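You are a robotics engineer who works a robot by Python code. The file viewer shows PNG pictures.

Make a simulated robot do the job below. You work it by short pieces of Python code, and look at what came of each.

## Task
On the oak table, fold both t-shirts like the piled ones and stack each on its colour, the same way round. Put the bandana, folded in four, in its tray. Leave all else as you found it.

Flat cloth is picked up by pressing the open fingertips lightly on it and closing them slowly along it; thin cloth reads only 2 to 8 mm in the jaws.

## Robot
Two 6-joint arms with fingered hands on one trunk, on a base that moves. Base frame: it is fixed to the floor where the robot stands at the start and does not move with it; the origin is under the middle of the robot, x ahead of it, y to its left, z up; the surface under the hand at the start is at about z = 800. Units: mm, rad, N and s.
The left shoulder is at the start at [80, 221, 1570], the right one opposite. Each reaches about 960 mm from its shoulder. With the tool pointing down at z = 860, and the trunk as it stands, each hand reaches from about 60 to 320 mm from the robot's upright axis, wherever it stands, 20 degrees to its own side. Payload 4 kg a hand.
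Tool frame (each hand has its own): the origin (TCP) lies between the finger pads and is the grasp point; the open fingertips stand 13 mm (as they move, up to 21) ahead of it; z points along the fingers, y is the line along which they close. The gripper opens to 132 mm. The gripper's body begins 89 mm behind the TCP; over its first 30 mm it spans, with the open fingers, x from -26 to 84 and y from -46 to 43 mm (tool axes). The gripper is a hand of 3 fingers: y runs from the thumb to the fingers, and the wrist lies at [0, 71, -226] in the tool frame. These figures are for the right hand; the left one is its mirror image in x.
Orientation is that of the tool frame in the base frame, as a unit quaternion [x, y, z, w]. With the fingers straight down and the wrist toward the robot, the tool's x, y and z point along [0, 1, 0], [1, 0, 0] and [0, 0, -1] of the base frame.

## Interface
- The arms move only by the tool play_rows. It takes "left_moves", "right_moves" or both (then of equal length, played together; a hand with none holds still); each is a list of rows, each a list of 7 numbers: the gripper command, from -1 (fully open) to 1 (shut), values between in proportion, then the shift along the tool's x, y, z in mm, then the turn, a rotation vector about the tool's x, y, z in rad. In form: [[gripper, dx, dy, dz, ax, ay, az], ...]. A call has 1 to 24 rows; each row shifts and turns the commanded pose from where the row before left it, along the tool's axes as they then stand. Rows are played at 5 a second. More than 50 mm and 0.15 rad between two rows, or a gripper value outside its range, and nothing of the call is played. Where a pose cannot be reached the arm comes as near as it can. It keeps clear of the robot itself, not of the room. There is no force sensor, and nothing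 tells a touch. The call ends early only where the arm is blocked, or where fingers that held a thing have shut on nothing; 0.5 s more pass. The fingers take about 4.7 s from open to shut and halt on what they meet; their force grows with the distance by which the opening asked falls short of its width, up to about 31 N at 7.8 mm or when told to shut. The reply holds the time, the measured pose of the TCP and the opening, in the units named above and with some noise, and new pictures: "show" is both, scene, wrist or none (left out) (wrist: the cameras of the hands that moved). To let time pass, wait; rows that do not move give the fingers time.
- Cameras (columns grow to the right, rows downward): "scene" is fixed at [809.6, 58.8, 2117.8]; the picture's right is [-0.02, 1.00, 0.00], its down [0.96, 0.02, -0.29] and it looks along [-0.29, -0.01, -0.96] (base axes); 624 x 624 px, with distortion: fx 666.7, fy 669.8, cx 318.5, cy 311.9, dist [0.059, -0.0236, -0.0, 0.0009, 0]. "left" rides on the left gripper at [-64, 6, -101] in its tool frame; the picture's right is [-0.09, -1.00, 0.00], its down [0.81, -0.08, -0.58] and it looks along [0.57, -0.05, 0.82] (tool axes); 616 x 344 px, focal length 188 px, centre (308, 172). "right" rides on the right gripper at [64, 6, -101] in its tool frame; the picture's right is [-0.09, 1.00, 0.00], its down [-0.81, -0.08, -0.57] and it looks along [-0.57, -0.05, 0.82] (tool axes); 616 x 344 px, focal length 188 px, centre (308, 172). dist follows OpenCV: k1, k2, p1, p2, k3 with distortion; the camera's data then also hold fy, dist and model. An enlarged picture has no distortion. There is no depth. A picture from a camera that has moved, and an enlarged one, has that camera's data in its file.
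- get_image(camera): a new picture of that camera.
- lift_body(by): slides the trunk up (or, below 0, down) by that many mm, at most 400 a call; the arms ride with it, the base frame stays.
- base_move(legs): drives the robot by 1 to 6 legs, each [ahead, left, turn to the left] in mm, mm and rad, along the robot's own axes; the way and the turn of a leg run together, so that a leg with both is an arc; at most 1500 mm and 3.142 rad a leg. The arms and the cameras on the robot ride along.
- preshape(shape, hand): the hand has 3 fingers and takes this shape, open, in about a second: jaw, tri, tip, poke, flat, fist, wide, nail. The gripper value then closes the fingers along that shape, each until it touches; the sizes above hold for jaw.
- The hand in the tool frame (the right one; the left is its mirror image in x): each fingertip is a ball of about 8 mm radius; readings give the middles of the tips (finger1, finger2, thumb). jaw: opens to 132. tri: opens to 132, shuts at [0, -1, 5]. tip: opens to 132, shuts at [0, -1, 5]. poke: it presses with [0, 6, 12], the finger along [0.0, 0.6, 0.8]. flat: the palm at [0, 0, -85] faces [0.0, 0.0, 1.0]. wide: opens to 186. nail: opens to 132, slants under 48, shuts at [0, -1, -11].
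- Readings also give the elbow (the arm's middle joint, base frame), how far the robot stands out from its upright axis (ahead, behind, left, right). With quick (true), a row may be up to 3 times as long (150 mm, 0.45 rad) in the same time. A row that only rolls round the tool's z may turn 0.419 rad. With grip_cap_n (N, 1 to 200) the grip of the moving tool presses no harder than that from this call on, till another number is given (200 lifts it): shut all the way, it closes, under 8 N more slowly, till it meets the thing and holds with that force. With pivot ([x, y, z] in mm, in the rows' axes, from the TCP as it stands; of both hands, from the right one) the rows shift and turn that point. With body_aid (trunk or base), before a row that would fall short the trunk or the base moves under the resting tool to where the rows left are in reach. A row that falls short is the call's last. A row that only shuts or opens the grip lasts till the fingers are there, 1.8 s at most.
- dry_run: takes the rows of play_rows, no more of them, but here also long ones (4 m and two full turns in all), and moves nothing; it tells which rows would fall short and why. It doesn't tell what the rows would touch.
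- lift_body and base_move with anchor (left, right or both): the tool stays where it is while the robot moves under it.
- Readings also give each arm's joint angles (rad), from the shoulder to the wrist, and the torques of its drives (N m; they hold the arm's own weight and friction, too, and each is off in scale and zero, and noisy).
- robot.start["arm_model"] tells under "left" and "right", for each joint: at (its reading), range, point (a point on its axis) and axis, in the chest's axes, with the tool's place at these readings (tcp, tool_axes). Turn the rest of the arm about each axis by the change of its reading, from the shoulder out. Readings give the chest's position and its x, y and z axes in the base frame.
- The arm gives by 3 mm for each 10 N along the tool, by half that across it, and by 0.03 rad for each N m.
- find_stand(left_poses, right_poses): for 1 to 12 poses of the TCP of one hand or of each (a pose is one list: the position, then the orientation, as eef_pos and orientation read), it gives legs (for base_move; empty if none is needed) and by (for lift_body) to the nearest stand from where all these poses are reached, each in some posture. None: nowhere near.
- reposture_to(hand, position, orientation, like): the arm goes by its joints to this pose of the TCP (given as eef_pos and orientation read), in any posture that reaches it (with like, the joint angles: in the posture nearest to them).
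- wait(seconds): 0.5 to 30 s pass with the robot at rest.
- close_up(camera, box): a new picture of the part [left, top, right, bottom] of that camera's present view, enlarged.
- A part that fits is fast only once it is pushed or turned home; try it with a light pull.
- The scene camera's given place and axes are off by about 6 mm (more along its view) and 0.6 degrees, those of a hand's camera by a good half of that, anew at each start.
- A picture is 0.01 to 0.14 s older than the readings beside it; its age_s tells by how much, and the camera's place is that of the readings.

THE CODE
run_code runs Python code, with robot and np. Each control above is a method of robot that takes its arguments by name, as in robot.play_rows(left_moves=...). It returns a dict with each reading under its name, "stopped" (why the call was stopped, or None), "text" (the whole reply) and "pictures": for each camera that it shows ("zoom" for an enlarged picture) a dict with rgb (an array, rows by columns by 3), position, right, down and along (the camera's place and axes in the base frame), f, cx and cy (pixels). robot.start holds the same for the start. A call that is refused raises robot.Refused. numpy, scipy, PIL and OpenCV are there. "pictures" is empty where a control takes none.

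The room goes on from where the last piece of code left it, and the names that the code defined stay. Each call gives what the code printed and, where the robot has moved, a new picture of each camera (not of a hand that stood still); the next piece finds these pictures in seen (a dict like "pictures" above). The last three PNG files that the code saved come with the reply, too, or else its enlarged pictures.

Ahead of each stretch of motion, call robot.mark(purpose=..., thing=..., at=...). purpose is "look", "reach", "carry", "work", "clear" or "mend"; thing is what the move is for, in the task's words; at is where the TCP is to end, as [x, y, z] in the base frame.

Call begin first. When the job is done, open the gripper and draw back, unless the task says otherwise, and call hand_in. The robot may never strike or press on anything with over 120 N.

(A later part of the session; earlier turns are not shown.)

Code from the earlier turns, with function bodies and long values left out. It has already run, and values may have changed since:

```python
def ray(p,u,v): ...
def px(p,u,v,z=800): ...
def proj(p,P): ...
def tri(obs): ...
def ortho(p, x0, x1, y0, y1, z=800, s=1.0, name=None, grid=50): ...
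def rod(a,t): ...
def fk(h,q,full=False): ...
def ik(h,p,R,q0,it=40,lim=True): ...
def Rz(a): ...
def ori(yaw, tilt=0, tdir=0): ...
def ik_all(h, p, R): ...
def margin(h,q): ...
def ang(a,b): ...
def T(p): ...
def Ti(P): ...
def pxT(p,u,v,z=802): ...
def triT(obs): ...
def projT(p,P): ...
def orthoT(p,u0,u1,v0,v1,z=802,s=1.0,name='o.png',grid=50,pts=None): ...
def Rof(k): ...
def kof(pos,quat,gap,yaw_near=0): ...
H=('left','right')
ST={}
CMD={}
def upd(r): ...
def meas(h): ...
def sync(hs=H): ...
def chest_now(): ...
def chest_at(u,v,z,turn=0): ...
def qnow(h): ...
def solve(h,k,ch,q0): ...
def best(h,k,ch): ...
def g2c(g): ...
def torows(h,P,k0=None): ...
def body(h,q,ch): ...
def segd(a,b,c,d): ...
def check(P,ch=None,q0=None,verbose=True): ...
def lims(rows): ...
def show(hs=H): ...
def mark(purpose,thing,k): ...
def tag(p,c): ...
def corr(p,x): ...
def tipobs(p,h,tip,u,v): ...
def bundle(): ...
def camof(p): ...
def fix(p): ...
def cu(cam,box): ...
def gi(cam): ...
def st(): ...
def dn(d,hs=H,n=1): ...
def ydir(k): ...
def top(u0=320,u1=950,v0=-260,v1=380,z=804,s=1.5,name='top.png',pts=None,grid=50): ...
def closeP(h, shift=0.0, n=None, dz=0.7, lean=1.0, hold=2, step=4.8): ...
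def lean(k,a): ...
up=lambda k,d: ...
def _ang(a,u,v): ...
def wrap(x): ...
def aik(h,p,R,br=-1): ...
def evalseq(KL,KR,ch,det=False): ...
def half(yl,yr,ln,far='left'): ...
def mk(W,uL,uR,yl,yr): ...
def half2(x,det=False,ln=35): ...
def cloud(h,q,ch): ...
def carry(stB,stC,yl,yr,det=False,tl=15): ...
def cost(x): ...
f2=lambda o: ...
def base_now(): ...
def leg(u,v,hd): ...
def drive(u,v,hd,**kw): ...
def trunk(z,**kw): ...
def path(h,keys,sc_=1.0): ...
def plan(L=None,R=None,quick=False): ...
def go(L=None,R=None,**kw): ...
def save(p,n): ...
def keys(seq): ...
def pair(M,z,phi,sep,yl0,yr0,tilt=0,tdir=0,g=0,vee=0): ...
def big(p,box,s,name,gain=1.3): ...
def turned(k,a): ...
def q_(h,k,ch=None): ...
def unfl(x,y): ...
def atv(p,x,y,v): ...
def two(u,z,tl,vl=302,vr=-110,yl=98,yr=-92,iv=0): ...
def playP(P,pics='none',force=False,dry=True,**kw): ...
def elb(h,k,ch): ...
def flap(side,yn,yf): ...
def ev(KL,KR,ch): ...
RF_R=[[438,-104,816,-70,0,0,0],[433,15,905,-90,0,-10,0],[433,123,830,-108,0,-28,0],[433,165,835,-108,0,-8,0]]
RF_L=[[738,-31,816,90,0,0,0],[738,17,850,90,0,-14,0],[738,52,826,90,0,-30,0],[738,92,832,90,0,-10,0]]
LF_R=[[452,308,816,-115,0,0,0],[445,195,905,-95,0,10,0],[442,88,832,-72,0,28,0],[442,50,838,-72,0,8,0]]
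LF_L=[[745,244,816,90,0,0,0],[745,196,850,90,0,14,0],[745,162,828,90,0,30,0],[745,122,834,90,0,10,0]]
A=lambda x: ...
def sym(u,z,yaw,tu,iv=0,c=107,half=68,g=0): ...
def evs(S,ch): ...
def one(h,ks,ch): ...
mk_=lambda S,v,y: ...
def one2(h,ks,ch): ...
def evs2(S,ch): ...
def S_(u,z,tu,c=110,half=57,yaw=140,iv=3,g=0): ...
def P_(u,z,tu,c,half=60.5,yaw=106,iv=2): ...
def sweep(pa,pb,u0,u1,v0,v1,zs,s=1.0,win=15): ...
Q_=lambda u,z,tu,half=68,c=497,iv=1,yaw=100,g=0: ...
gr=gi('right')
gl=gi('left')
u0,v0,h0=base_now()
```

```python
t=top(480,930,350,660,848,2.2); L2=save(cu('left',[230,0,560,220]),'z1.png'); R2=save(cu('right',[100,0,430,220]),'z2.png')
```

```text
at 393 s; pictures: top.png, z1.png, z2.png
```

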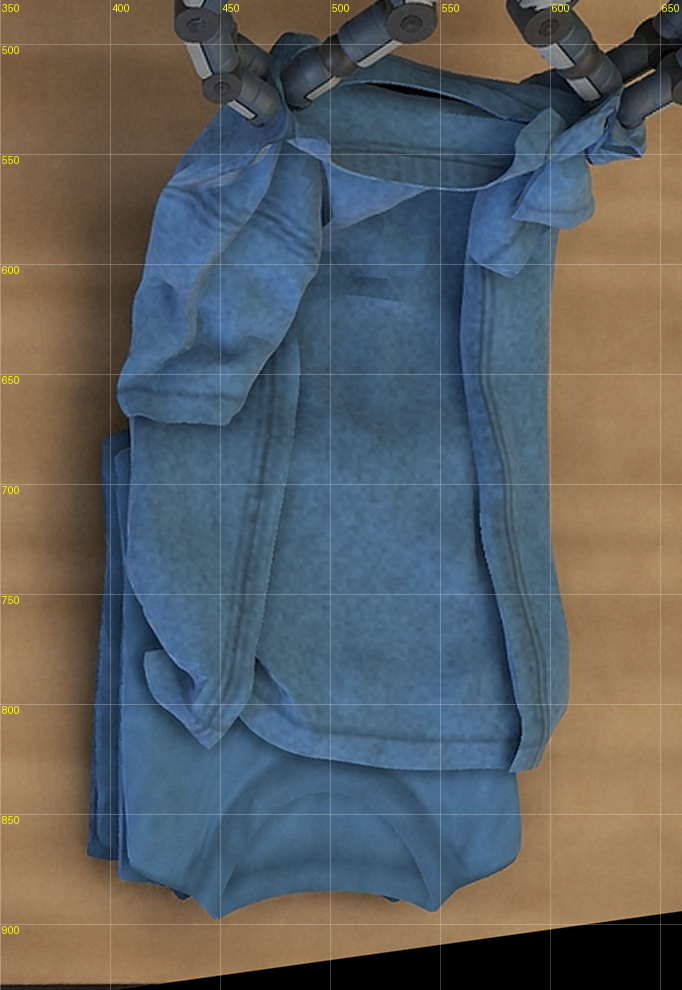

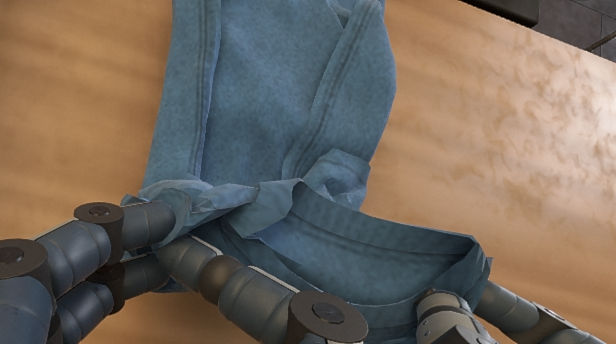

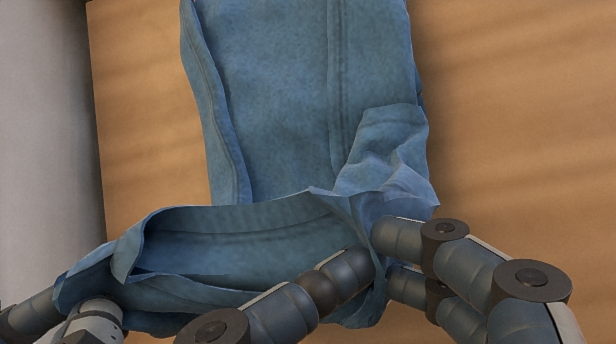

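```python
def W_(u,z,tu,c,half=72,yaw=95,iv=1,g=0): return sym(u,z,yaw,tu,iv,c,half,g)
c_=chest_at(88,361,1576,0.8)
S=[W_(545,1080,40,517),W_(620,1160,50,460),W_(700,1235,58,400)]
print([(round(one2('left',[a],c_),2),round(one2('right',[b],c_),2)) for a,b in S])
c_=chest_at(170,107,1576,0)
S=[W_(790,1235,58,146),W_(830,1205,56,107),W_(760,1140,52,107),W_(620,1010,48,107)]
print([(round(one2('left',[a],c_),2),round(one2('right',[b],c_),2)) for a,b in S])
for ub in (-60,-20,20):
  for cz in (1576,1500):
    c_=chest_at(ub,107,cz,0)
    S=[W_(500,930,50,107,yaw=92),W_(430,838,64,107,yaw=90),W_(400,836,30,107,yaw=92,g=20),W_(365,836,5,107,yaw=95,g=20)]
    print(ub,cz,[(round(one2('left',[a],c_),2),round(one2('right',[b],c_),2)) for a,b in S],q_('left',S[1][0],c_))
```

```text
[(np.float64(0.12), np.float64(0.46)), (np.float64(0.3), np.float64(0.44)), (np.float64(0.42), np.float64(0.45))]
[(np.float64(0.44), np.float64(0.48)), (np.float64(0.63), np.float64(0.63)), (np.float64(0.45), np.float64(0.45)), (np.float64(0.45), np.float64(0.44))]
-60 1576 [(np.float64(0.44), np.float64(0.43)), (-0.5, -0.5), (np.float64(0.41), np.float64(0.41)), (np.float64(0.48), np.float64(0.47))] ([-0.34, -0.11, 0.92, 2.32, -0.55, -0.66], 0.54)
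-60 1500 [(np.float64(0.4), np.float64(0.4)), (-0.5, -0.5), (np.float64(0.39), np.float64(0.39)), (np.float64(0.43), np.float64(0.42))] ([-0.34, -0.28, 1.36, 1.86, -0.41, -0.14], 0.88)
-20 1576 [(np.float64(0.39), np.float64(0.39)), (-0.5, -0.5), (np.float64(0.4), np.float64(0.4)), (np.float64(0.41), np.float64(0.4))] ([-0.42, -0.2, 1.0, 2.44, -0.52, -0.75], 0.42)
-20 1500 [(np.float64(0.39), np.float64(0.39)), (-0.5, -0.5), (np.float64(0.43), np.float64(0.42)), (np.float64(0.39), np.float64(0.38))] ([-0.42, -0.36, 1.42, 2.0, -0.36, -0.26], 0.79)
20 1576 [(np.float64(0.36), np.float64(0.35)), (-0.5, -0.5), (np.float64(0.44), np.float64(0.43)), (np.float64(0.4), np.float64(0.39))] ([-0.53, -0.28, 1.06, 2.66, -0.5, -0.9], 0.21)
20 1500 [(np.float64(0.44), np.float64(0.44)), (-0.5, -0.5), (np.float64(0.51), np.float64(0.51)), (np.float64(0.41), np.float64(0.41))] ([-0.53, -0.44, 1.47, 2.29, -0.3, -0.51], 0.57)
at 393 s; pictures: none, as the robot has not moved
```

```python
mark('mend','blue t-shirt',[790,146,1240])
trunk(1576); CMD['left'][6]=CMD['right'][6]=0
go(*keys([(6,W_(615,1160,50,475,half=71,yaw=97)),(13,W_(700,1245,58,400,half=76,yaw=95))])); print(ST['left_finger_gap'],ST['right_finger_gap'])
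drive(165,107,0); CMD['left'][6]=CMD['right'][6]=0
d3=save(cu('scene',[190,420,430,624]),'z3.png'); L2=save(cu('left',[130,60,560,344]),'z1.png'); R2=save(cu('right',[60,60,490,344]),'z2.png')
```

```text
chest [134.5, 351.9, 1575.4] None
check {'left': 'err 0.0 marg 0.35 dq 0.04', 'right': 'err 0.0 marg 0.43 dq 0.06'} armgap (48, 0, 3, 3) lowest 1140 vmax 715 {'left': [-0.12, -0.0, 2.16, 0.68, -1.13, 1.42], 'right': [-0.29, 0.02, 2.14, 0.51, -1.04, 1.57]}
left meas [ 699.5  474.5 1245.7   94.8   58.1   -1.2    8.5] cmd [ 700.  476. 1245.   95.   58.   -1.    0.]
right meas [ 699.   323.9 1246.4  -95.1   58.3    0.6   12.2] cmd [ 700.  324. 1245.  -95.   58.    1.    0.]
8.5 12.2
base [173.  108.7  -0. ] None
left meas [ 778.9  216.  1245.5   94.1   58.1   -1.9    8.5] cmd [ 778.9  216.  1245.5   94.1   58.1   -1.9    0. ]
right meas [ 776.6   65.  1246.4  -95.7   58.2   -0.2   11.9] cmd [ 776.6   65.  1246.4  -95.7   58.2   -0.2    0. ]
at 402 s; pictures: scene, right, left, z3.png, z1.png, z2.png
```

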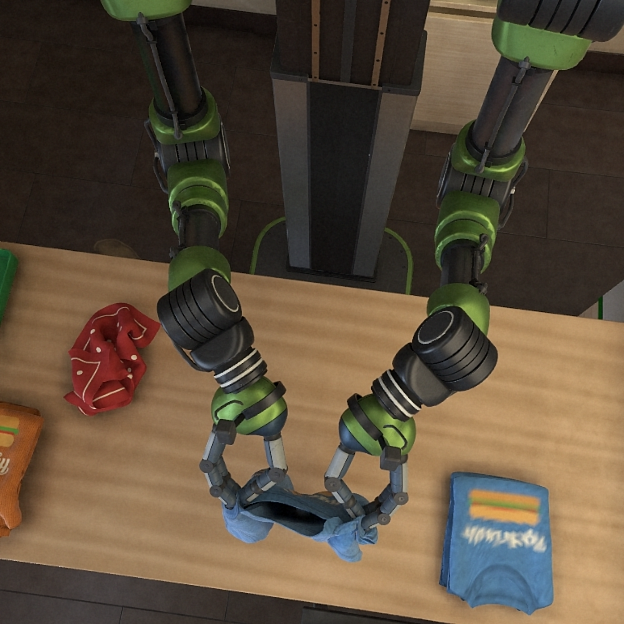

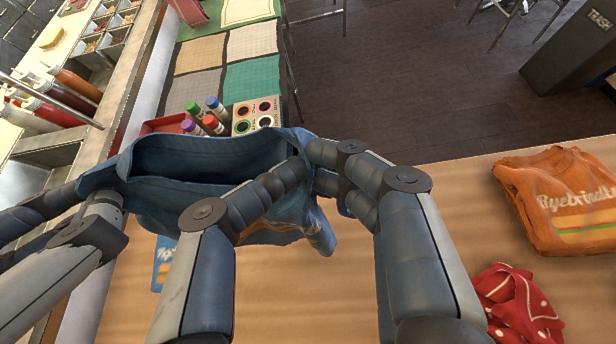

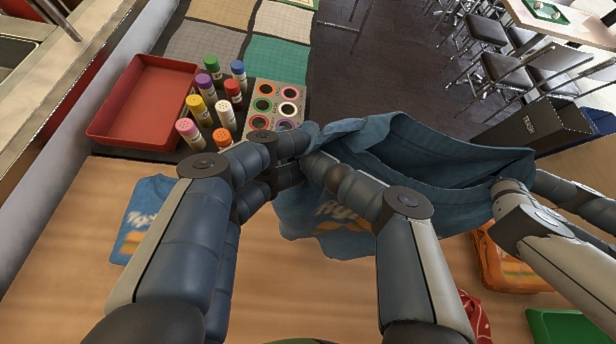

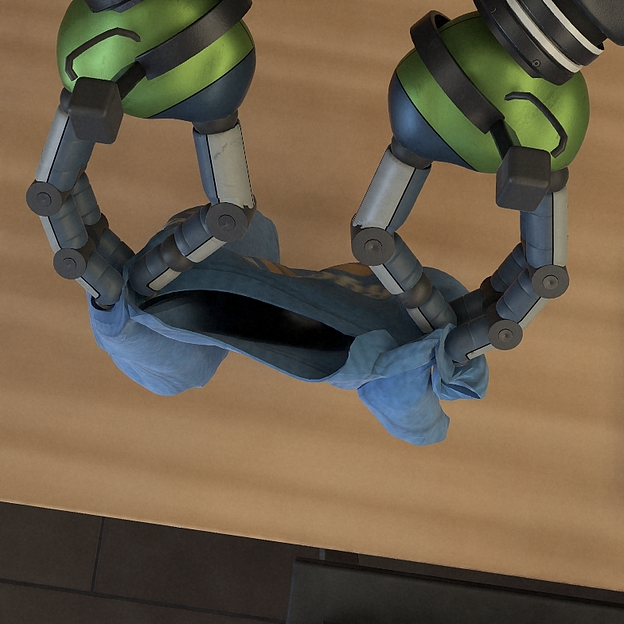

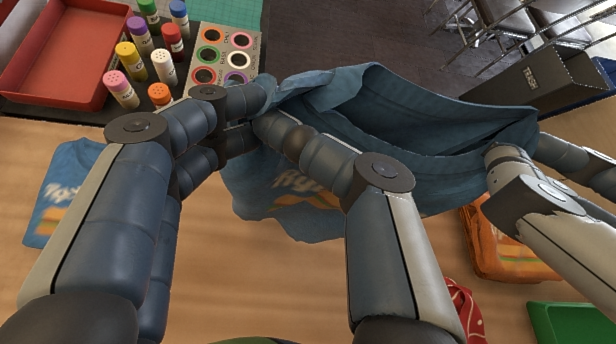

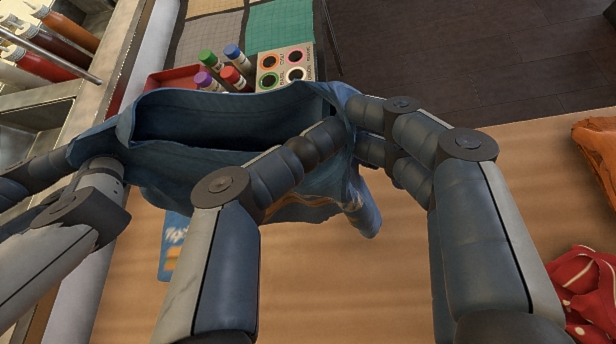

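```python
OR1=save(cu('right',[476,130,616,270]),'z1.png'); OL1=save(cu('left',[450,200,580,305]),'z2.png')
go(*keys([(4,W_(822,1228,57,125,half=76)),(7,W_(822,1195,55,115,half=76)),(11,W_(770,1140,52,112,half=76)),(19,W_(640,1010,48,110,half=76))]))
print(ST['left_finger_gap'],ST['right_finger_gap'])
t=top(400,930,-150,380,806,1.5)
```

```text
check {'left': 'err 0.1 marg 0.45 dq 0.07', 'right': 'err 0.0 marg 0.47 dq 0.06'} armgap (63, 0, 3, 3) lowest 1048 vmax 424 {'left': [-0.33, -0.39, 1.89, 0.8, -0.63, 1.22], 'right': [-0.29, -0.39, 1.9, 0.83, -0.65, 1.18]}
left meas [ 640.1  184.7 1010.4   95.    48.3   -1.3    8.5] cmd [ 640.  186. 1010.   95.   48.   -1.    0.]
right meas [ 640.3   33.8 1010.1  -95.2   48.4    0.9   11.9] cmd [ 640.   34. 1010.  -95.   48.    1.    0.]
8.5 11.9
at 409 s; pictures: scene, right, left, z1.png, z2.png, top.png
```

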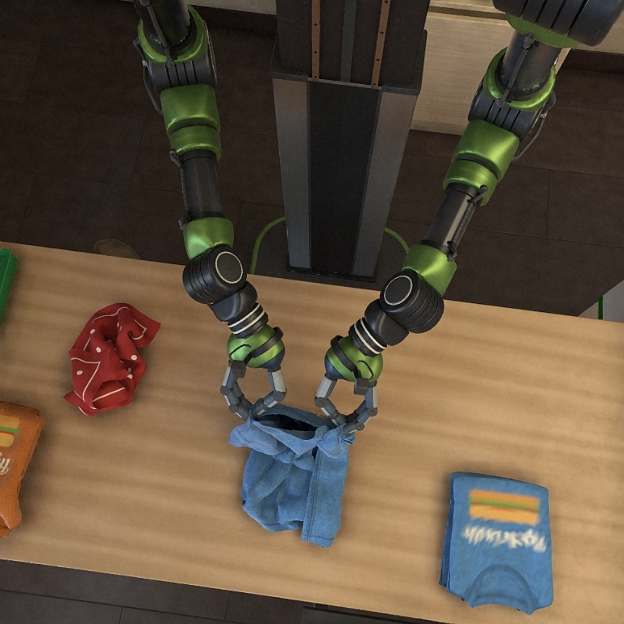

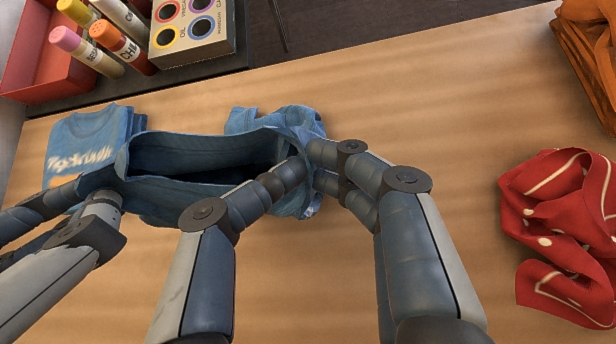

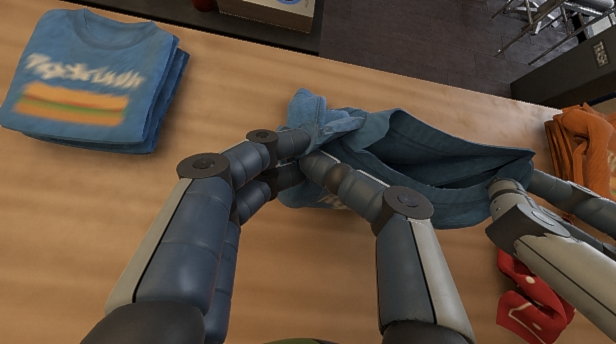

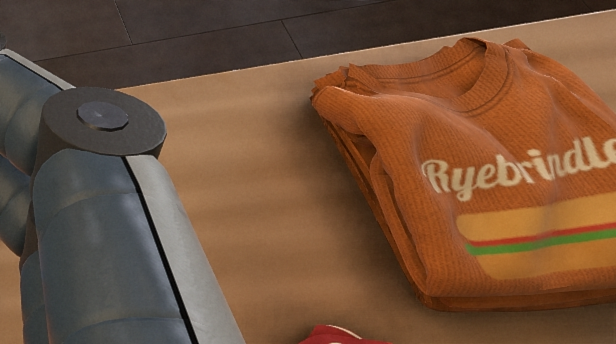

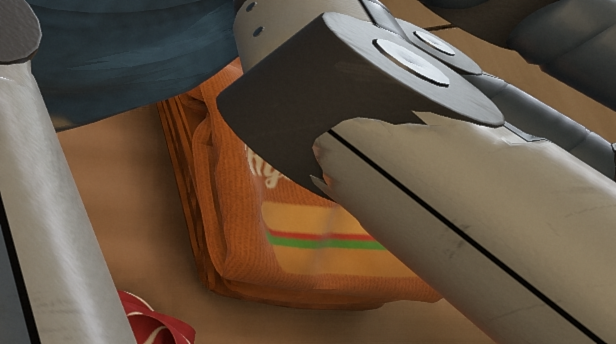

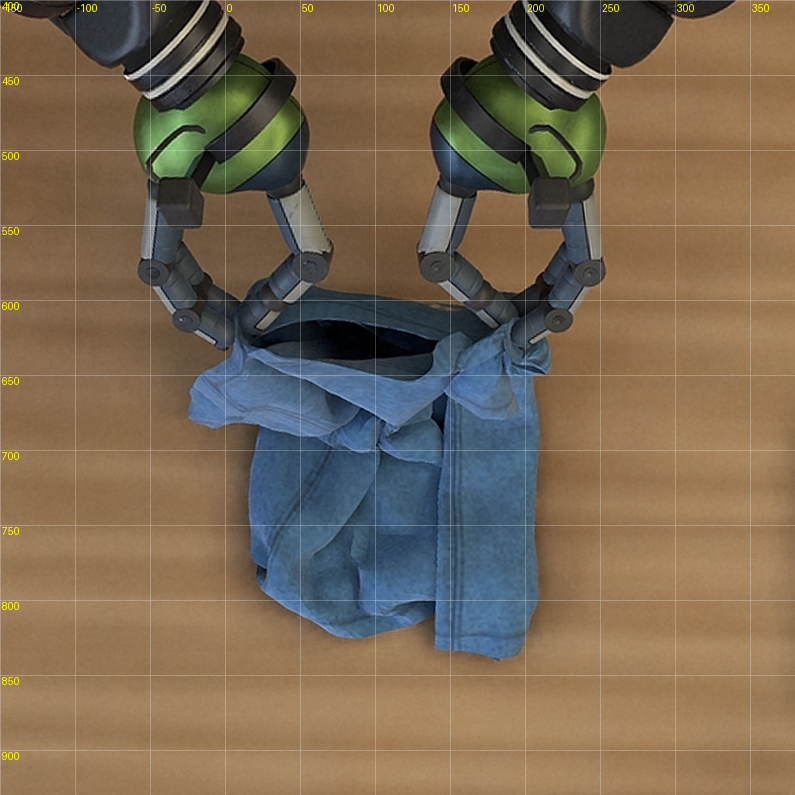

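```python
seq=[(8,W_(530,905,40,110,half=77,yaw=98)),(14,W_(470,838,38,110,half=78,yaw=98)),(15,W_(467,836,38,110,half=78,yaw=98)),(21,W_(452,838,24,110,half=86,yaw=98,g=26)),(25,W_(425,842,8,110,half=94,yaw=100,g=28)),(30,W_(425,900,0,110,half=120,yaw=100,g=24))]
go(*keys(seq))
t=top(340,900,-150,380,810,1.7)
```

```text
check {'left': 'err 0.1 marg 0.61 dq 0.35', 'right': 'err 0.1 marg 0.60 dq 0.27'} armgap (64, 0, 3, 3) lowest 888 vmax 499 {'left': [-0.18, -0.53, 1.89, 0.73, -1.18, 1.7], 'right': [-0.15, -0.53, 1.89, 0.73, -1.2, 1.67]}
left meas [424.9 229.4 900.1 100.    0.2  -0.8  24.1] cmd [425. 230. 900. 100.  -0.  -1.  24.]
right meas [425.1 -10.5 899.4 -99.8   0.    1.   23.5] cmd [ 425.  -10.  900. -100.   -0.    1.   24.]
at 418 s; pictures: scene, right, left, top.png
```

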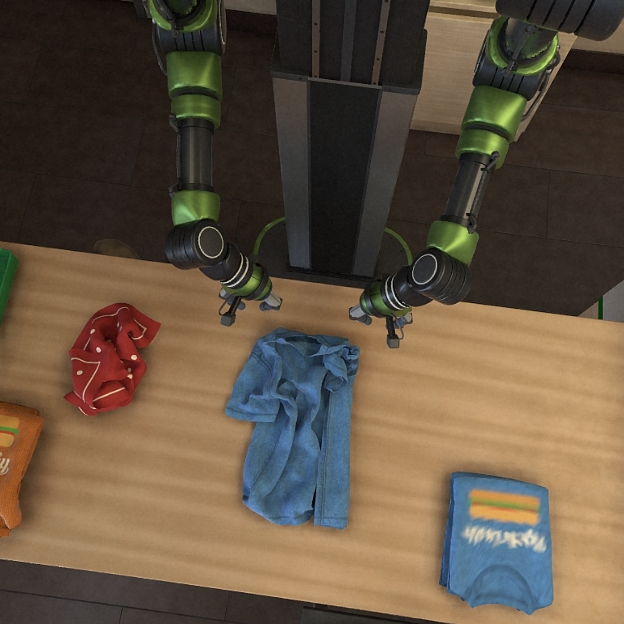

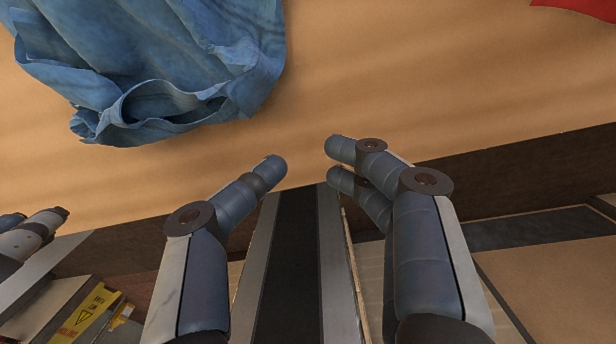

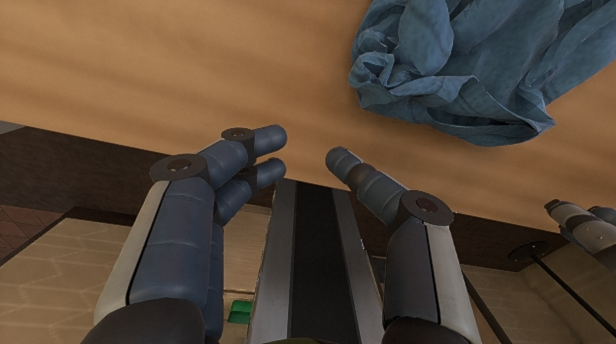

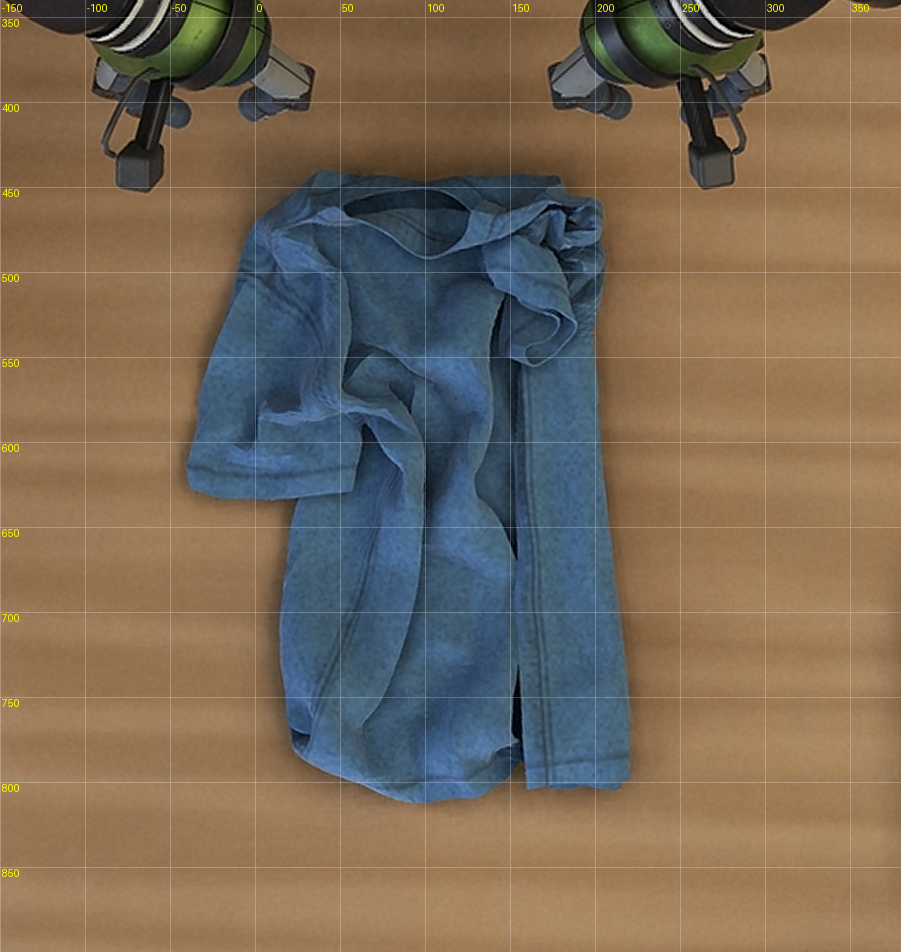

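```python
S1=save(cu('scene',[295,320,375,400]),'z3.png'); L1=save(cu('left',[330,10,520,150]),'z1.png'); S2=save(cu('scene',[230,460,360,540]),'z2.png')
```

```text
at 418 s; pictures: z3.png, z1.png, z2.png
```

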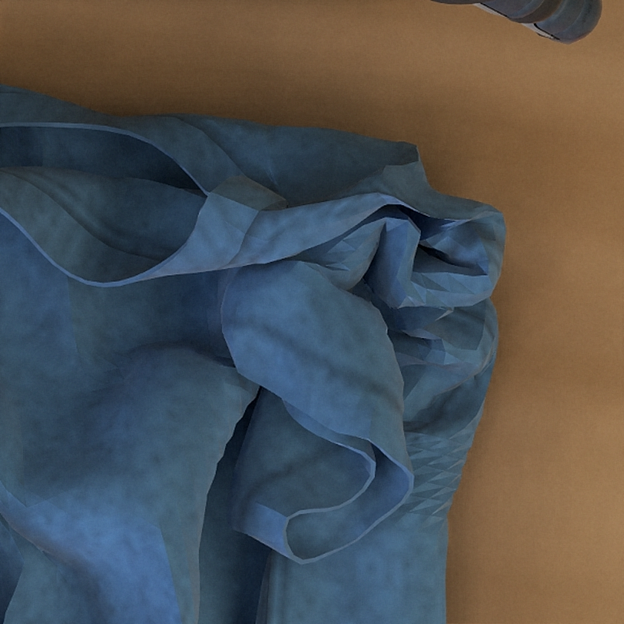

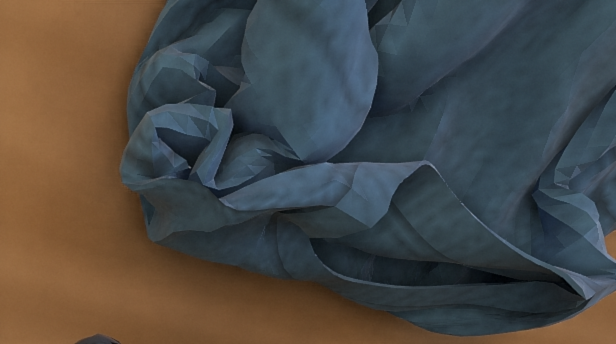

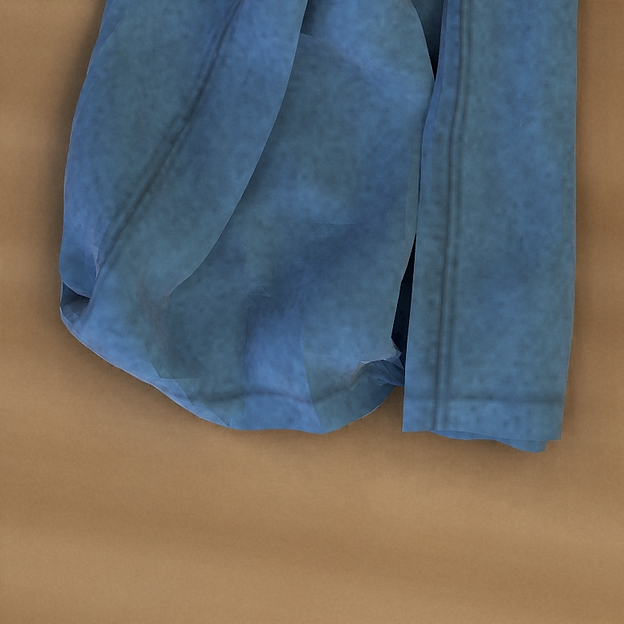

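```python
mark('mend','blue t-shirt',[528,172,880])
go(L=[(9,[528,174,885,100,0,0,44])],R=[(9,[606,-14,868,-130,0,0,22])])
gl=cu('left',[190,70,430,230]); save(gl,'z1.png'); gr=gi('right'); orthoT(gr,540,680,-90,70,806,4,'r.png',20); orthoT(gl,460,590,110,240,825,5,'l.png',10)
```

```text
check {'left': 'err 0.0 marg 0.65 dq 0.05', 'right': 'err 0.0 marg 0.66 dq 0.06'} armgap (112, 8, 3, 3) lowest 947 vmax 419 {'left': [-0.32, -0.23, 1.64, 0.67, -1.13, 1.86], 'right': [-0.13, -0.13, 1.49, 0.59, -0.91, 2.14]}
left meas [528.5 173.5 884.6  99.9  -0.    0.3  42.2] cmd [528. 174. 885. 100.   0.   0.  44.]
right meas [ 606.9  -14.4  867.2 -130.1   -0.2    0.3   21.8] cmd [ 606.  -14.  868. -130.    0.    0.   22.]
at 421 s; pictures: scene, right, left, z1.png, r.png, l.png
```

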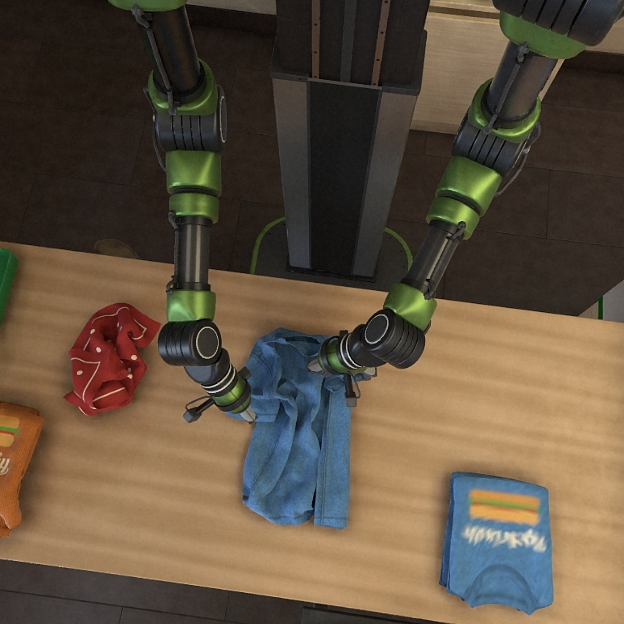

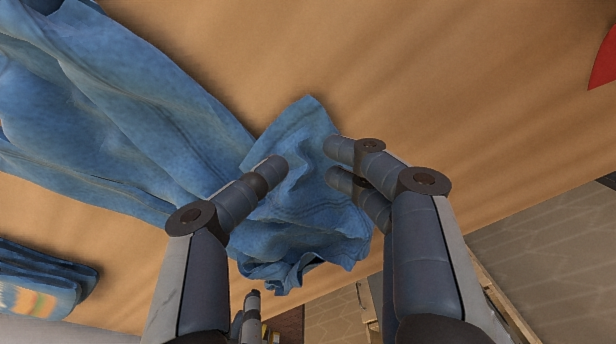

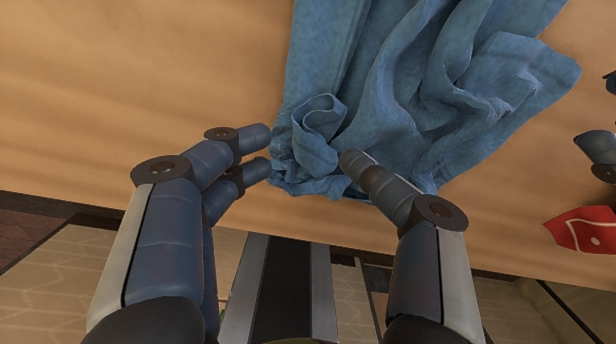

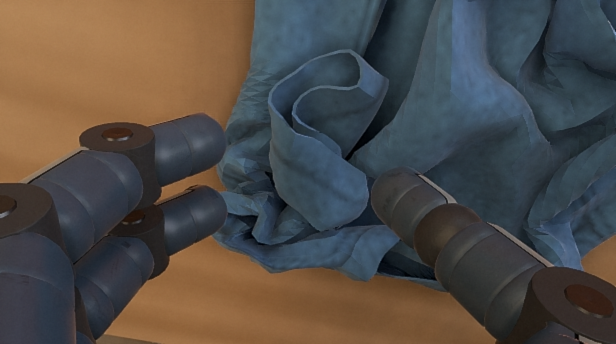

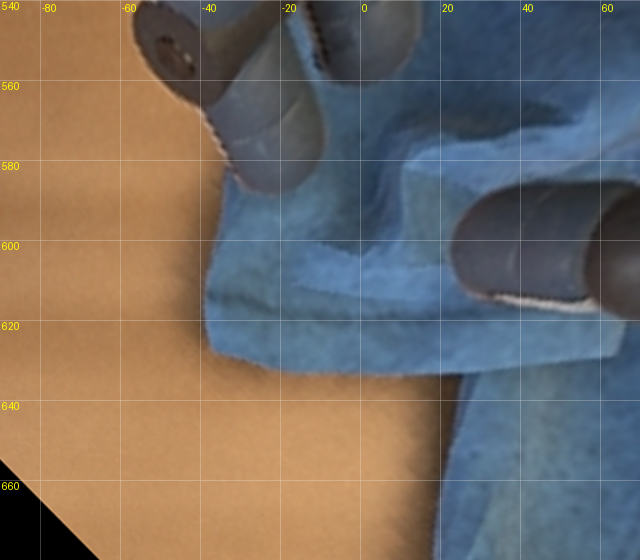

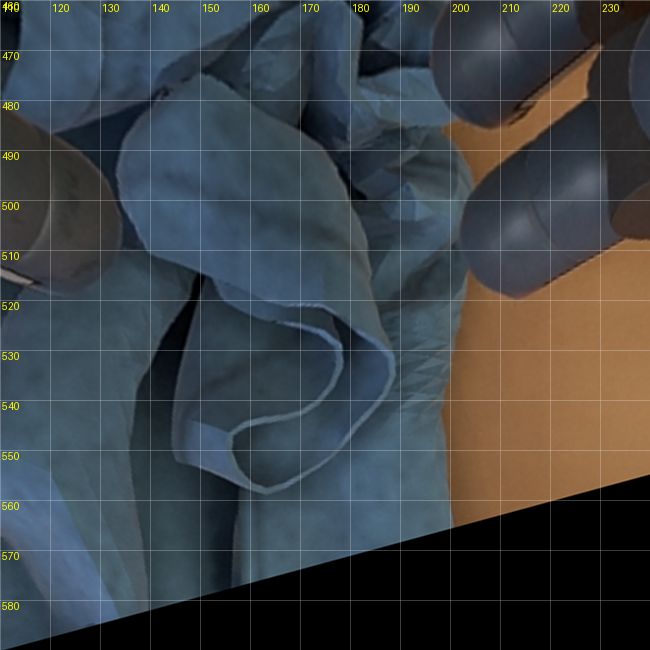

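```python
kl=np.array([529,168,825,108,0,0,44.]); kr=lean([614,-13,815,-130,0,0,22],1.5)
go(L=[(5,up(kl,14)),(8,kl)],R=[(5,up(kr,10)),(8,kr)]); st()
a=closeP('left',0,n=9,dz=0,lean=0,hold=3); b=closeP('right',0,n=5,dz=0,lean=0,hold=7)
playP({'left':a,'right':b}); print(ST['left_finger_gap'],ST['right_finger_gap'])
go(L=[(4,[530,178,870,107,0,0,0]),(10,[528,250,890,104,0,-8,0]),(14,[520,300,875,100,0,-15,0])],R=[(4,[608,-20,850,-126,0,0,0]),(10,[555,-65,872,-106,0,8,0]),(14,[522,-95,868,-92,0,15,0])])
print(ST['left_finger_gap'],ST['right_finger_gap'])
t=top(340,900,-150,380,810,1.7)
```

```text
check {'left': 'err 0.1 marg 0.93 dq 0.06', 'right': 'err 0.1 marg 0.88 dq 0.06'} armgap (107, 7, 3, 3) lowest 894 vmax 404 {'left': [-0.36, -0.18, 1.41, 0.71, -0.88, 1.88], 'right': [-0.14, -0.04, 1.24, 0.64, -0.78, 2.04]}
left meas [529.5 167.4 824.8 108.2  -0.1   0.3  42.2] cmd [529. 168. 825. 108.   0.   0.  44.]
right meas [ 615.6  -13.1  815.9 -130.1   -0.6   -0.8   22.4] cmd [ 614.   -13.   815.  -130.    -1.    -1.1   22. ]
  left dz -0.2 z 824.8 gap 42.2 [[-12.4, 29.2, 5.9], [11.4, 29.0, 4.6], [0.3, -31.5, 3.8]] [0.24, 4.28, -0.35, 5.98, 0.41, 0.23, 0.02]
  right dz 0.9 z 815.9 gap 22.4 [[11.7, 18.9, 5.3], [-12.1, 20.1, 4.6], [0.3, -19.6, 4.0]] [-2.64, 6.01, -1.81, 6.6, 0.19, -0.25, -0.14]
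check {'left': 'err 0.1 marg 0.97 dq 0.02', 'right': 'err 0.0 marg 0.96 dq 0.02'} armgap (107, 11, 3, 3) lowest 894 vmax 400 {'left': [-0.36, -0.18, 1.41, 0.71, -0.88, 1.88], 'right': [-0.14, -0.04, 1.24, 0.64, -0.78, 2.04]}
left meas [529.7 167.2 824.8 108.2  -0.1   0.3   8.5] cmd [529. 168. 825. 108.   0.   0.   0.]
right meas [ 615.2  -13.7  814.5 -130.1   -0.8   -0.8    3.7] cmd [ 614.   -13.   815.  -130.    -1.    -1.1    0. ]
8.5 3.7
check {'left': 'err 0.0 marg 0.43 dq 0.08', 'right': 'err 0.0 marg 0.31 dq 0.10'} armgap (108, 0, 3, 3) lowest 905 vmax 488 {'left': [0.34, -0.22, 1.52, 0.93, -1.58, 1.29], 'right': [0.4, -0.16, 1.45, 0.88, -1.69, 1.14]}
left meas [520.7 299.6 875.3  99.8  -0.1 -14.8   8.2] cmd [520. 300. 875. 100.   0. -15.   0.]
right meas [523.3 -95.6 866.9 -92.   -0.   15.1   3.4] cmd [522. -95. 868. -92.   0.  15.   0.]
8.2 3.4
at 432 s; pictures: scene, right, left, top.png
```

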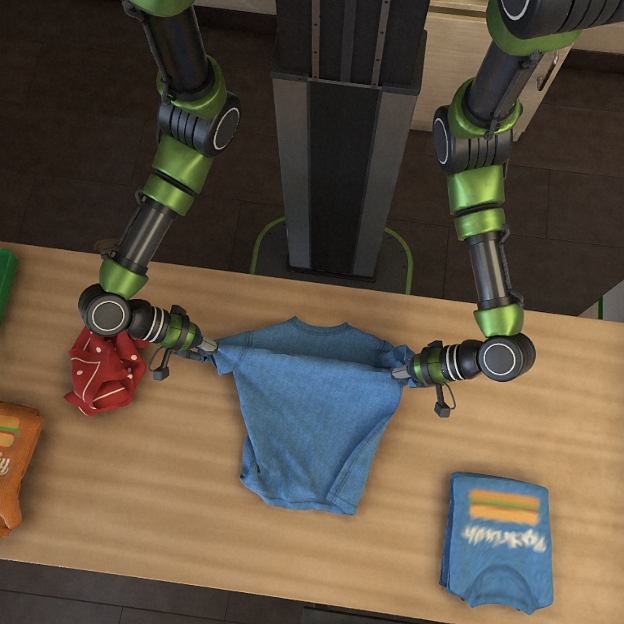

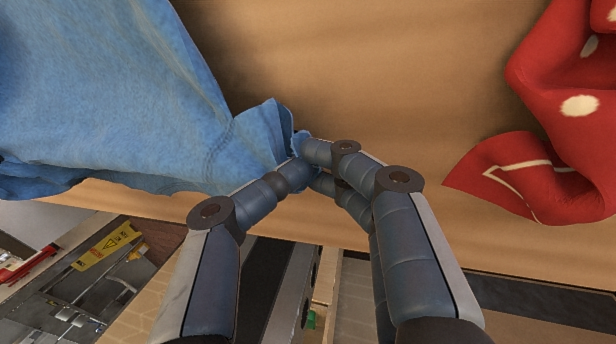

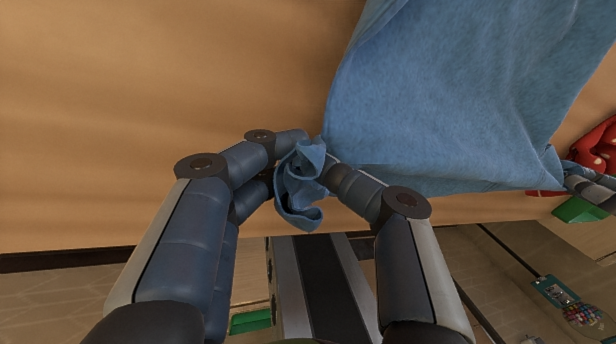

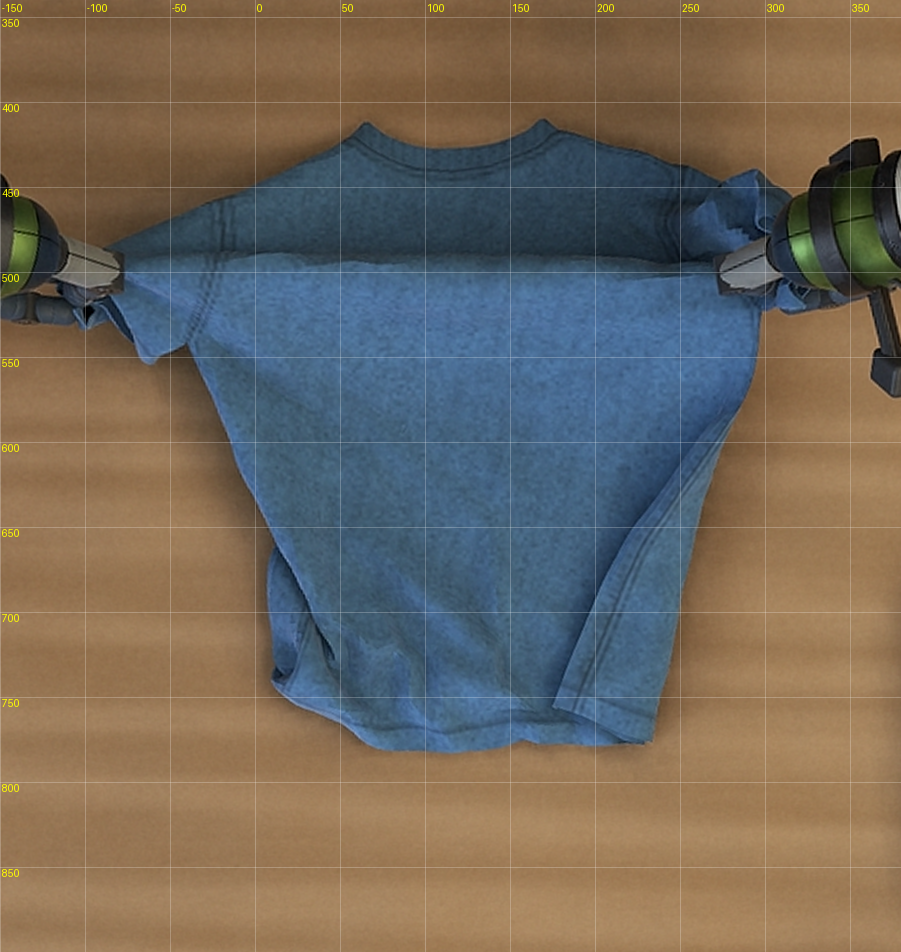

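```python
mark('mend','blue t-shirt',[750,190,880])
LK=[(5,[520,299,830,100,0,-14,0]),(11,[517,312,830,100,0,-8,28]),(14,[508,342,830,102,0,-2,30]),(18,[520,345,880,102,0,0,28]),(30,[760,215,885,100,0,0,22])]
RK=[(5,[522,-95,824,-92,0,14,0]),(11,[522,-105,826,-92,0,8,20]),(14,[522,-125,830,-92,0,2,20]),(18,[545,-118,885,-94,0,0,22]),(30,[745,-10,885,-100,0,0,22])]
go(LK,RK)
t=top(340,900,-180,400,806,1.6); gl=gi('left'); gr=gi('right'); orthoT(gl,680,860,120,300,808,3.5,'l.png',20); orthoT(gr,680,860,-50,130,808,3.5,'r.png',20)
```

```text
check {'left': 'err 0.1 marg 0.45 dq 0.19', 'right': 'err 0.1 marg 0.34 dq 0.12'} armgap (134, 29, 3, 3) lowest 899 vmax 487 {'left': [-0.1, 0.42, 0.84, 0.74, -1.16, 1.57], 'right': [-0.06, 0.36, 0.94, 0.73, -1.22, 1.57]}
left meas [760.5 214.6 885.1 100.2  -0.1   0.3  20.4] cmd [760. 215. 885. 100.   0.   0.  22.]
right meas [746.8  -9.5 884.6 -99.8  -0.1   0.   19.4] cmd [ 745.  -10.  885. -100.    0.    0.   22.]
at 441 s; pictures: scene, right, left, top.png, l.png, r.png
```

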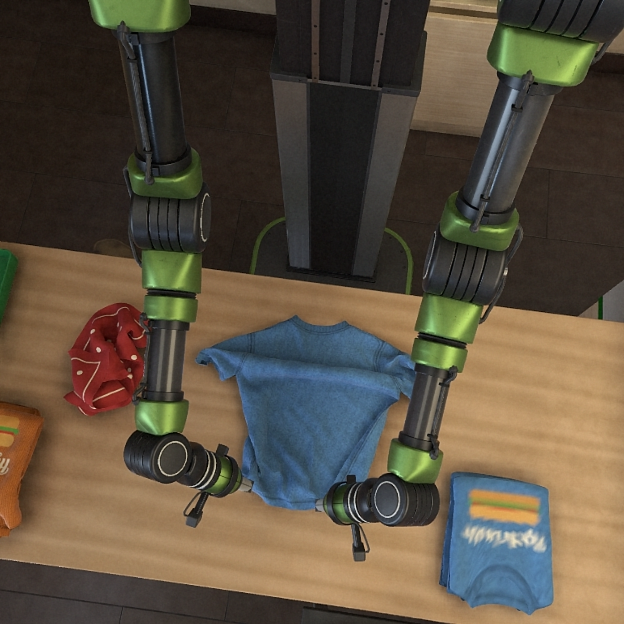

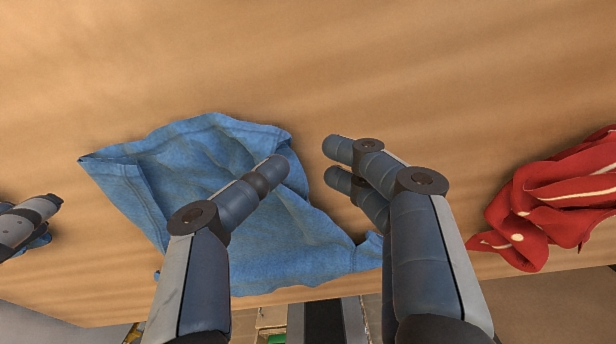

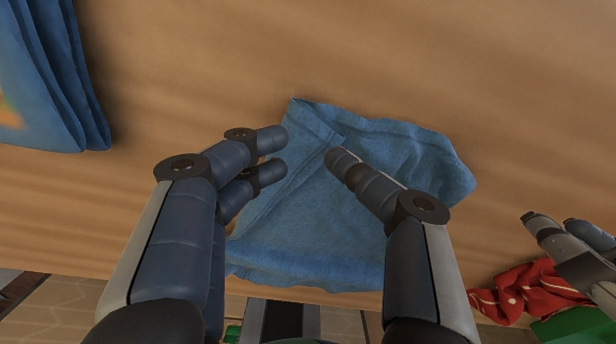

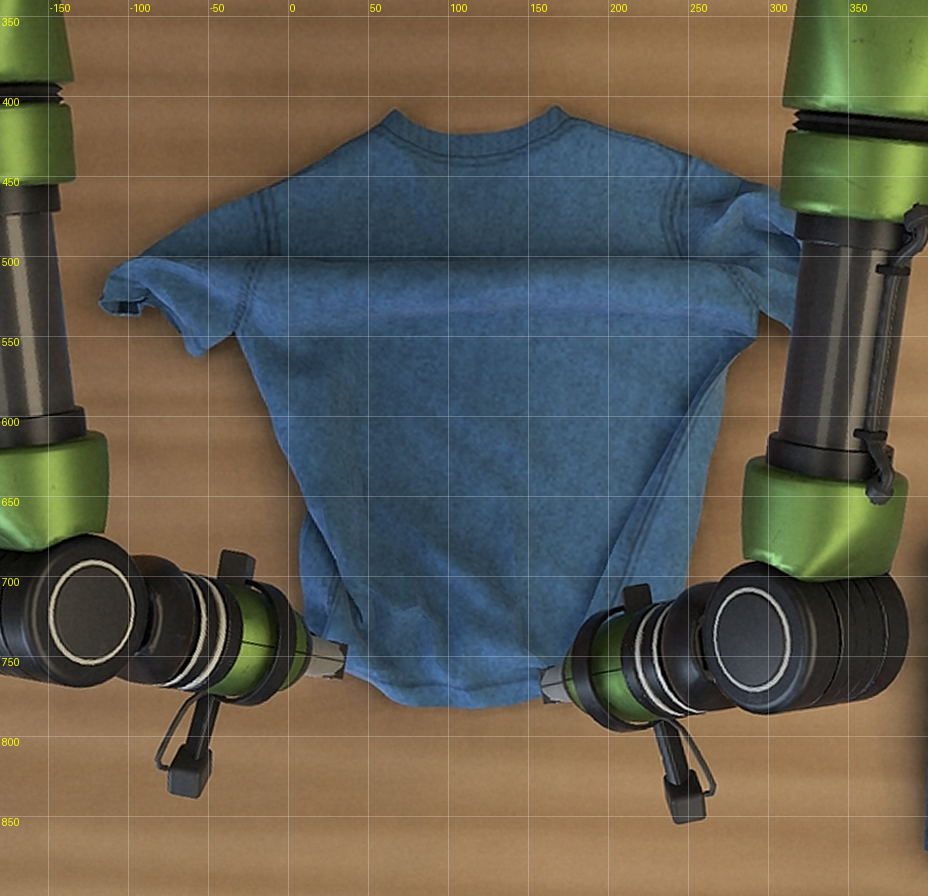

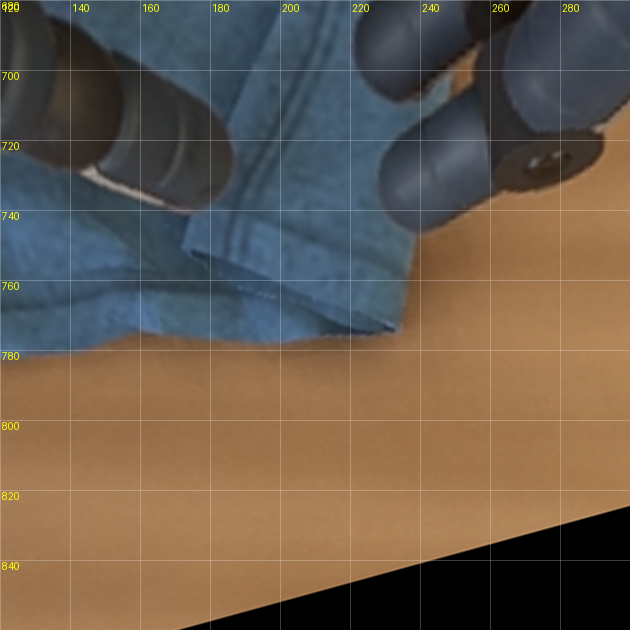

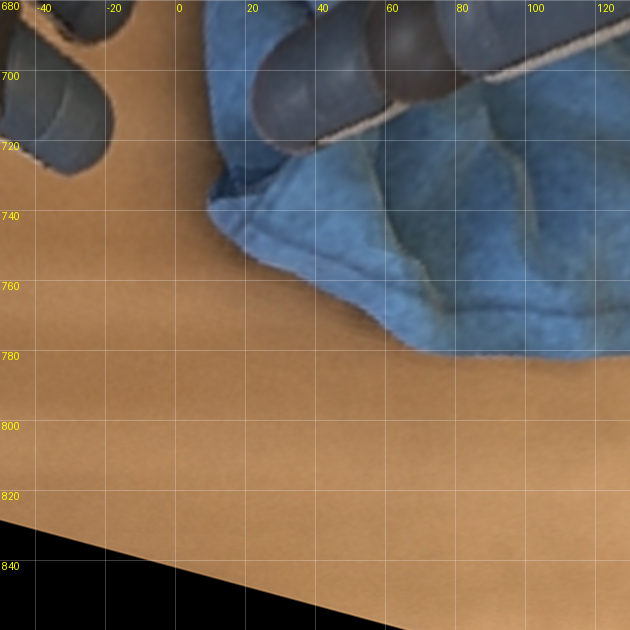

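```python
du=78; dv=10
sh=lambda L,du,dv:[np.array(k,float)+[du,dv,0,0,0,0,0] for k in L]
res=[]
for cz in (1440,1470,1500,1530):
  for hd in (-20,-28,-36):
    for u in (205,):
      for v in (110,150,190,230):
        c_=chest_at(u,v,cz,hd); o=[ev(sh(RF_L,du,dv),sh(RF_R,du,dv),c_),ev(sh(LF_L,du,dv),sh(LF_R,du,dv),c_)]
        res.append((round(min(min(a[0]*200,a[1],a[2]+10) for a in o)),cz,hd,u,v,np.round(o,2).tolist()))
res.sort(key=lambda x:-x[0])
for r_ in res[:10]: print(r_)
for cz in (1520,1500,1470): print(cz,evs2([sym(825,826,100,0,8,115,140)],chest_at(173,108,cz,0)),evs2([sym(825,826,100,6,8,115,140)],chest_at(173,108,cz,0)))
```

```text
(28, 1530, -28, 205, 150, [[0.18, 56.43, 59.53], [0.33, 28.3, 65.17]])
(26, 1530, -36, 205, 190, [[0.23, 54.31, 59.34], [0.34, 25.76, 59.71]])
(21, 1530, -28, 205, 110, [[0.22, 36.46, 56.75], [0.21, 21.3, 65.68]])
(20, 1530, -36, 205, 230, [[0.1, 75.46, 65.21], [0.27, 41.45, 60.59]])
(19, 1500, -36, 205, 230, [[0.14, 53.57, 65.54], [0.21, 18.73, 57.67]])
(17, 1530, -20, 205, 110, [[0.08, 53.83, 60.97], [0.27, 35.69, 72.16]])
(15, 1500, -28, 205, 190, [[0.15, 46.81, 65.52], [0.29, 14.81, 59.83]])
(15, 1530, -36, 205, 150, [[0.29, 34.1, 54.56], [0.26, 15.11, 57.18]])
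(14, 1500, -20, 205, 150, [[0.16, 43.93, 65.49], [0.28, 14.18, 64.41]])
(12, 1530, -36, 205, 110, [[0.3, 18.48, 52.58], [0.11, 11.9, 53.2]])
1520 -1 -1
1500 -1 0.14
1470 0.17 0.28
at 441 s; pictures: none, as the robot has not moved
```

```python
print(evs2([sym(790,828,100,8,8,115,140)],chest_at(173,108,1530,0)))
kl=lean([741,201,818,112,0,0,20],1.0); kr=lean([738,31,816.5,-105,0,0,22],1.0)
go(L=[(5,up(kl,62))],R=[(5,up(kr,62))]); trunk(1530)
go(L=[(2,up(kl,5)),(4,kl)],R=[(2,up(kr,5)),(4,kr)]); st()
playP({h:closeP(h,0,n=5,dz=0,lean=0,hold=3) for h in H}); print(ST['left_finger_gap'],ST['right_finger_gap'])
go(L=[(5,[748,208,852,110,2,0,0])],R=[(5,[745,24,850,-104,2,0,0])]); print(ST['left_finger_gap'],ST['right_finger_gap'])
d1=save(cu('left',[170,40,490,260]),'z1.png'); d2=save(cu('right',[130,40,450,260]),'z2.png')
```

```text
0.23
check {'left': 'err 0.0 marg 0.85 dq 0.05', 'right': 'err 0.1 marg 0.81 dq 0.03'} armgap (74, 4, 3, 3) lowest 957 vmax 389 {'left': [-0.15, 0.31, 1.0, 0.68, -1.04, 1.83], 'right': [-0.16, 0.33, 0.97, 0.7, -1.1, 1.72]}
left meas [741.4 200.7 879.9 111.9  -0.6   0.8  19.4] cmd [741.  201.  880.  112.   -0.4   0.9  20. ]
right meas [ 739.    30.6  878.9 -104.8   -0.3   -1.    19.4] cmd [ 738.    31.   878.5 -105.    -0.3   -1.    22. ]
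chest [185.5, 91.4, 1529.9] None
check {'left': 'err 0.1 marg 0.87 dq 0.06', 'right': 'err 0.0 marg 0.84 dq 0.07'} armgap (74, 3, 3, 3) lowest 895 vmax 389 {'left': [-0.15, 0.34, 0.91, 0.71, -0.99, 1.78], 'right': [-0.16, 0.36, 0.87, 0.73, -1.05, 1.67]}
left meas [741.8 201.7 818.8 112.4  -0.1   1.4  19. ] cmd [741.  201.  818.  112.   -0.4   0.9  20. ]
right meas [ 739.1   31.3  817.9 -105.3   -0.3   -1.    19.7] cmd [ 738.    31.   816.5 -105.    -0.3   -1.    22. ]
  left dz 0.8 z 818.8 gap 19.0 [[-11.7, 18.1, 6.3], [11.7, 18.4, 4.7], [0.2, -18.6, 4.2]] [-0.52, 12.91, -0.37, 5.6, 0.11, 0.2, 0.03]
  right dz 1.4 z 817.9 gap 19.7 [[12.2, 19.1, 5.7], [-12.4, 19.2, 4.7], [0.5, -19.5, 4.1]] [-2.55, 13.7, -2.07, 7.15, 0.41, -0.52, 0.0]
check {'left': 'err 0.0 marg 0.87 dq 0.04', 'right': 'err 0.0 marg 0.83 dq 0.04'} armgap (74, 7, 3, 3) lowest 895 vmax 389 {'left': [-0.15, 0.34, 0.91, 0.71, -0.99, 1.78], 'right': [-0.16, 0.36, 0.87, 0.73, -1.05, 1.67]}
left meas [741.8 201.4 817.7 112.4  -0.2   1.4   3.4] cmd [741.  201.  818.  112.   -0.4   0.9   0. ]
right meas [ 738.7   31.2  817.  -105.3   -0.4   -1.     8.2] cmd [ 738.    31.   816.5 -105.    -0.3   -1.     0. ]
3.4 8.2
check {'left': 'err 0.1 marg 0.91 dq 0.04', 'right': 'err 0.0 marg 0.87 dq 0.04'} armgap (78, 0, 3, 3) lowest 902 vmax 389 {'left': [-0.13, 0.29, 1.08, 0.7, -1.09, 1.79], 'right': [-0.13, 0.31, 1.05, 0.71, -1.14, 1.7]}
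left meas [748.3 208.1 851.6 110.2   2.2   0.2   2.7] cmd [748. 208. 852. 110.   2.   0.   0.]
right meas [ 745.9   24.5  849.8 -104.3    2.1   -0.1    7.8] cmd [ 745.   24.  850. -104.    2.   -0.    0.]
2.7 7.8
at 450 s; pictures: scene, right, left, z1.png, z2.png
```

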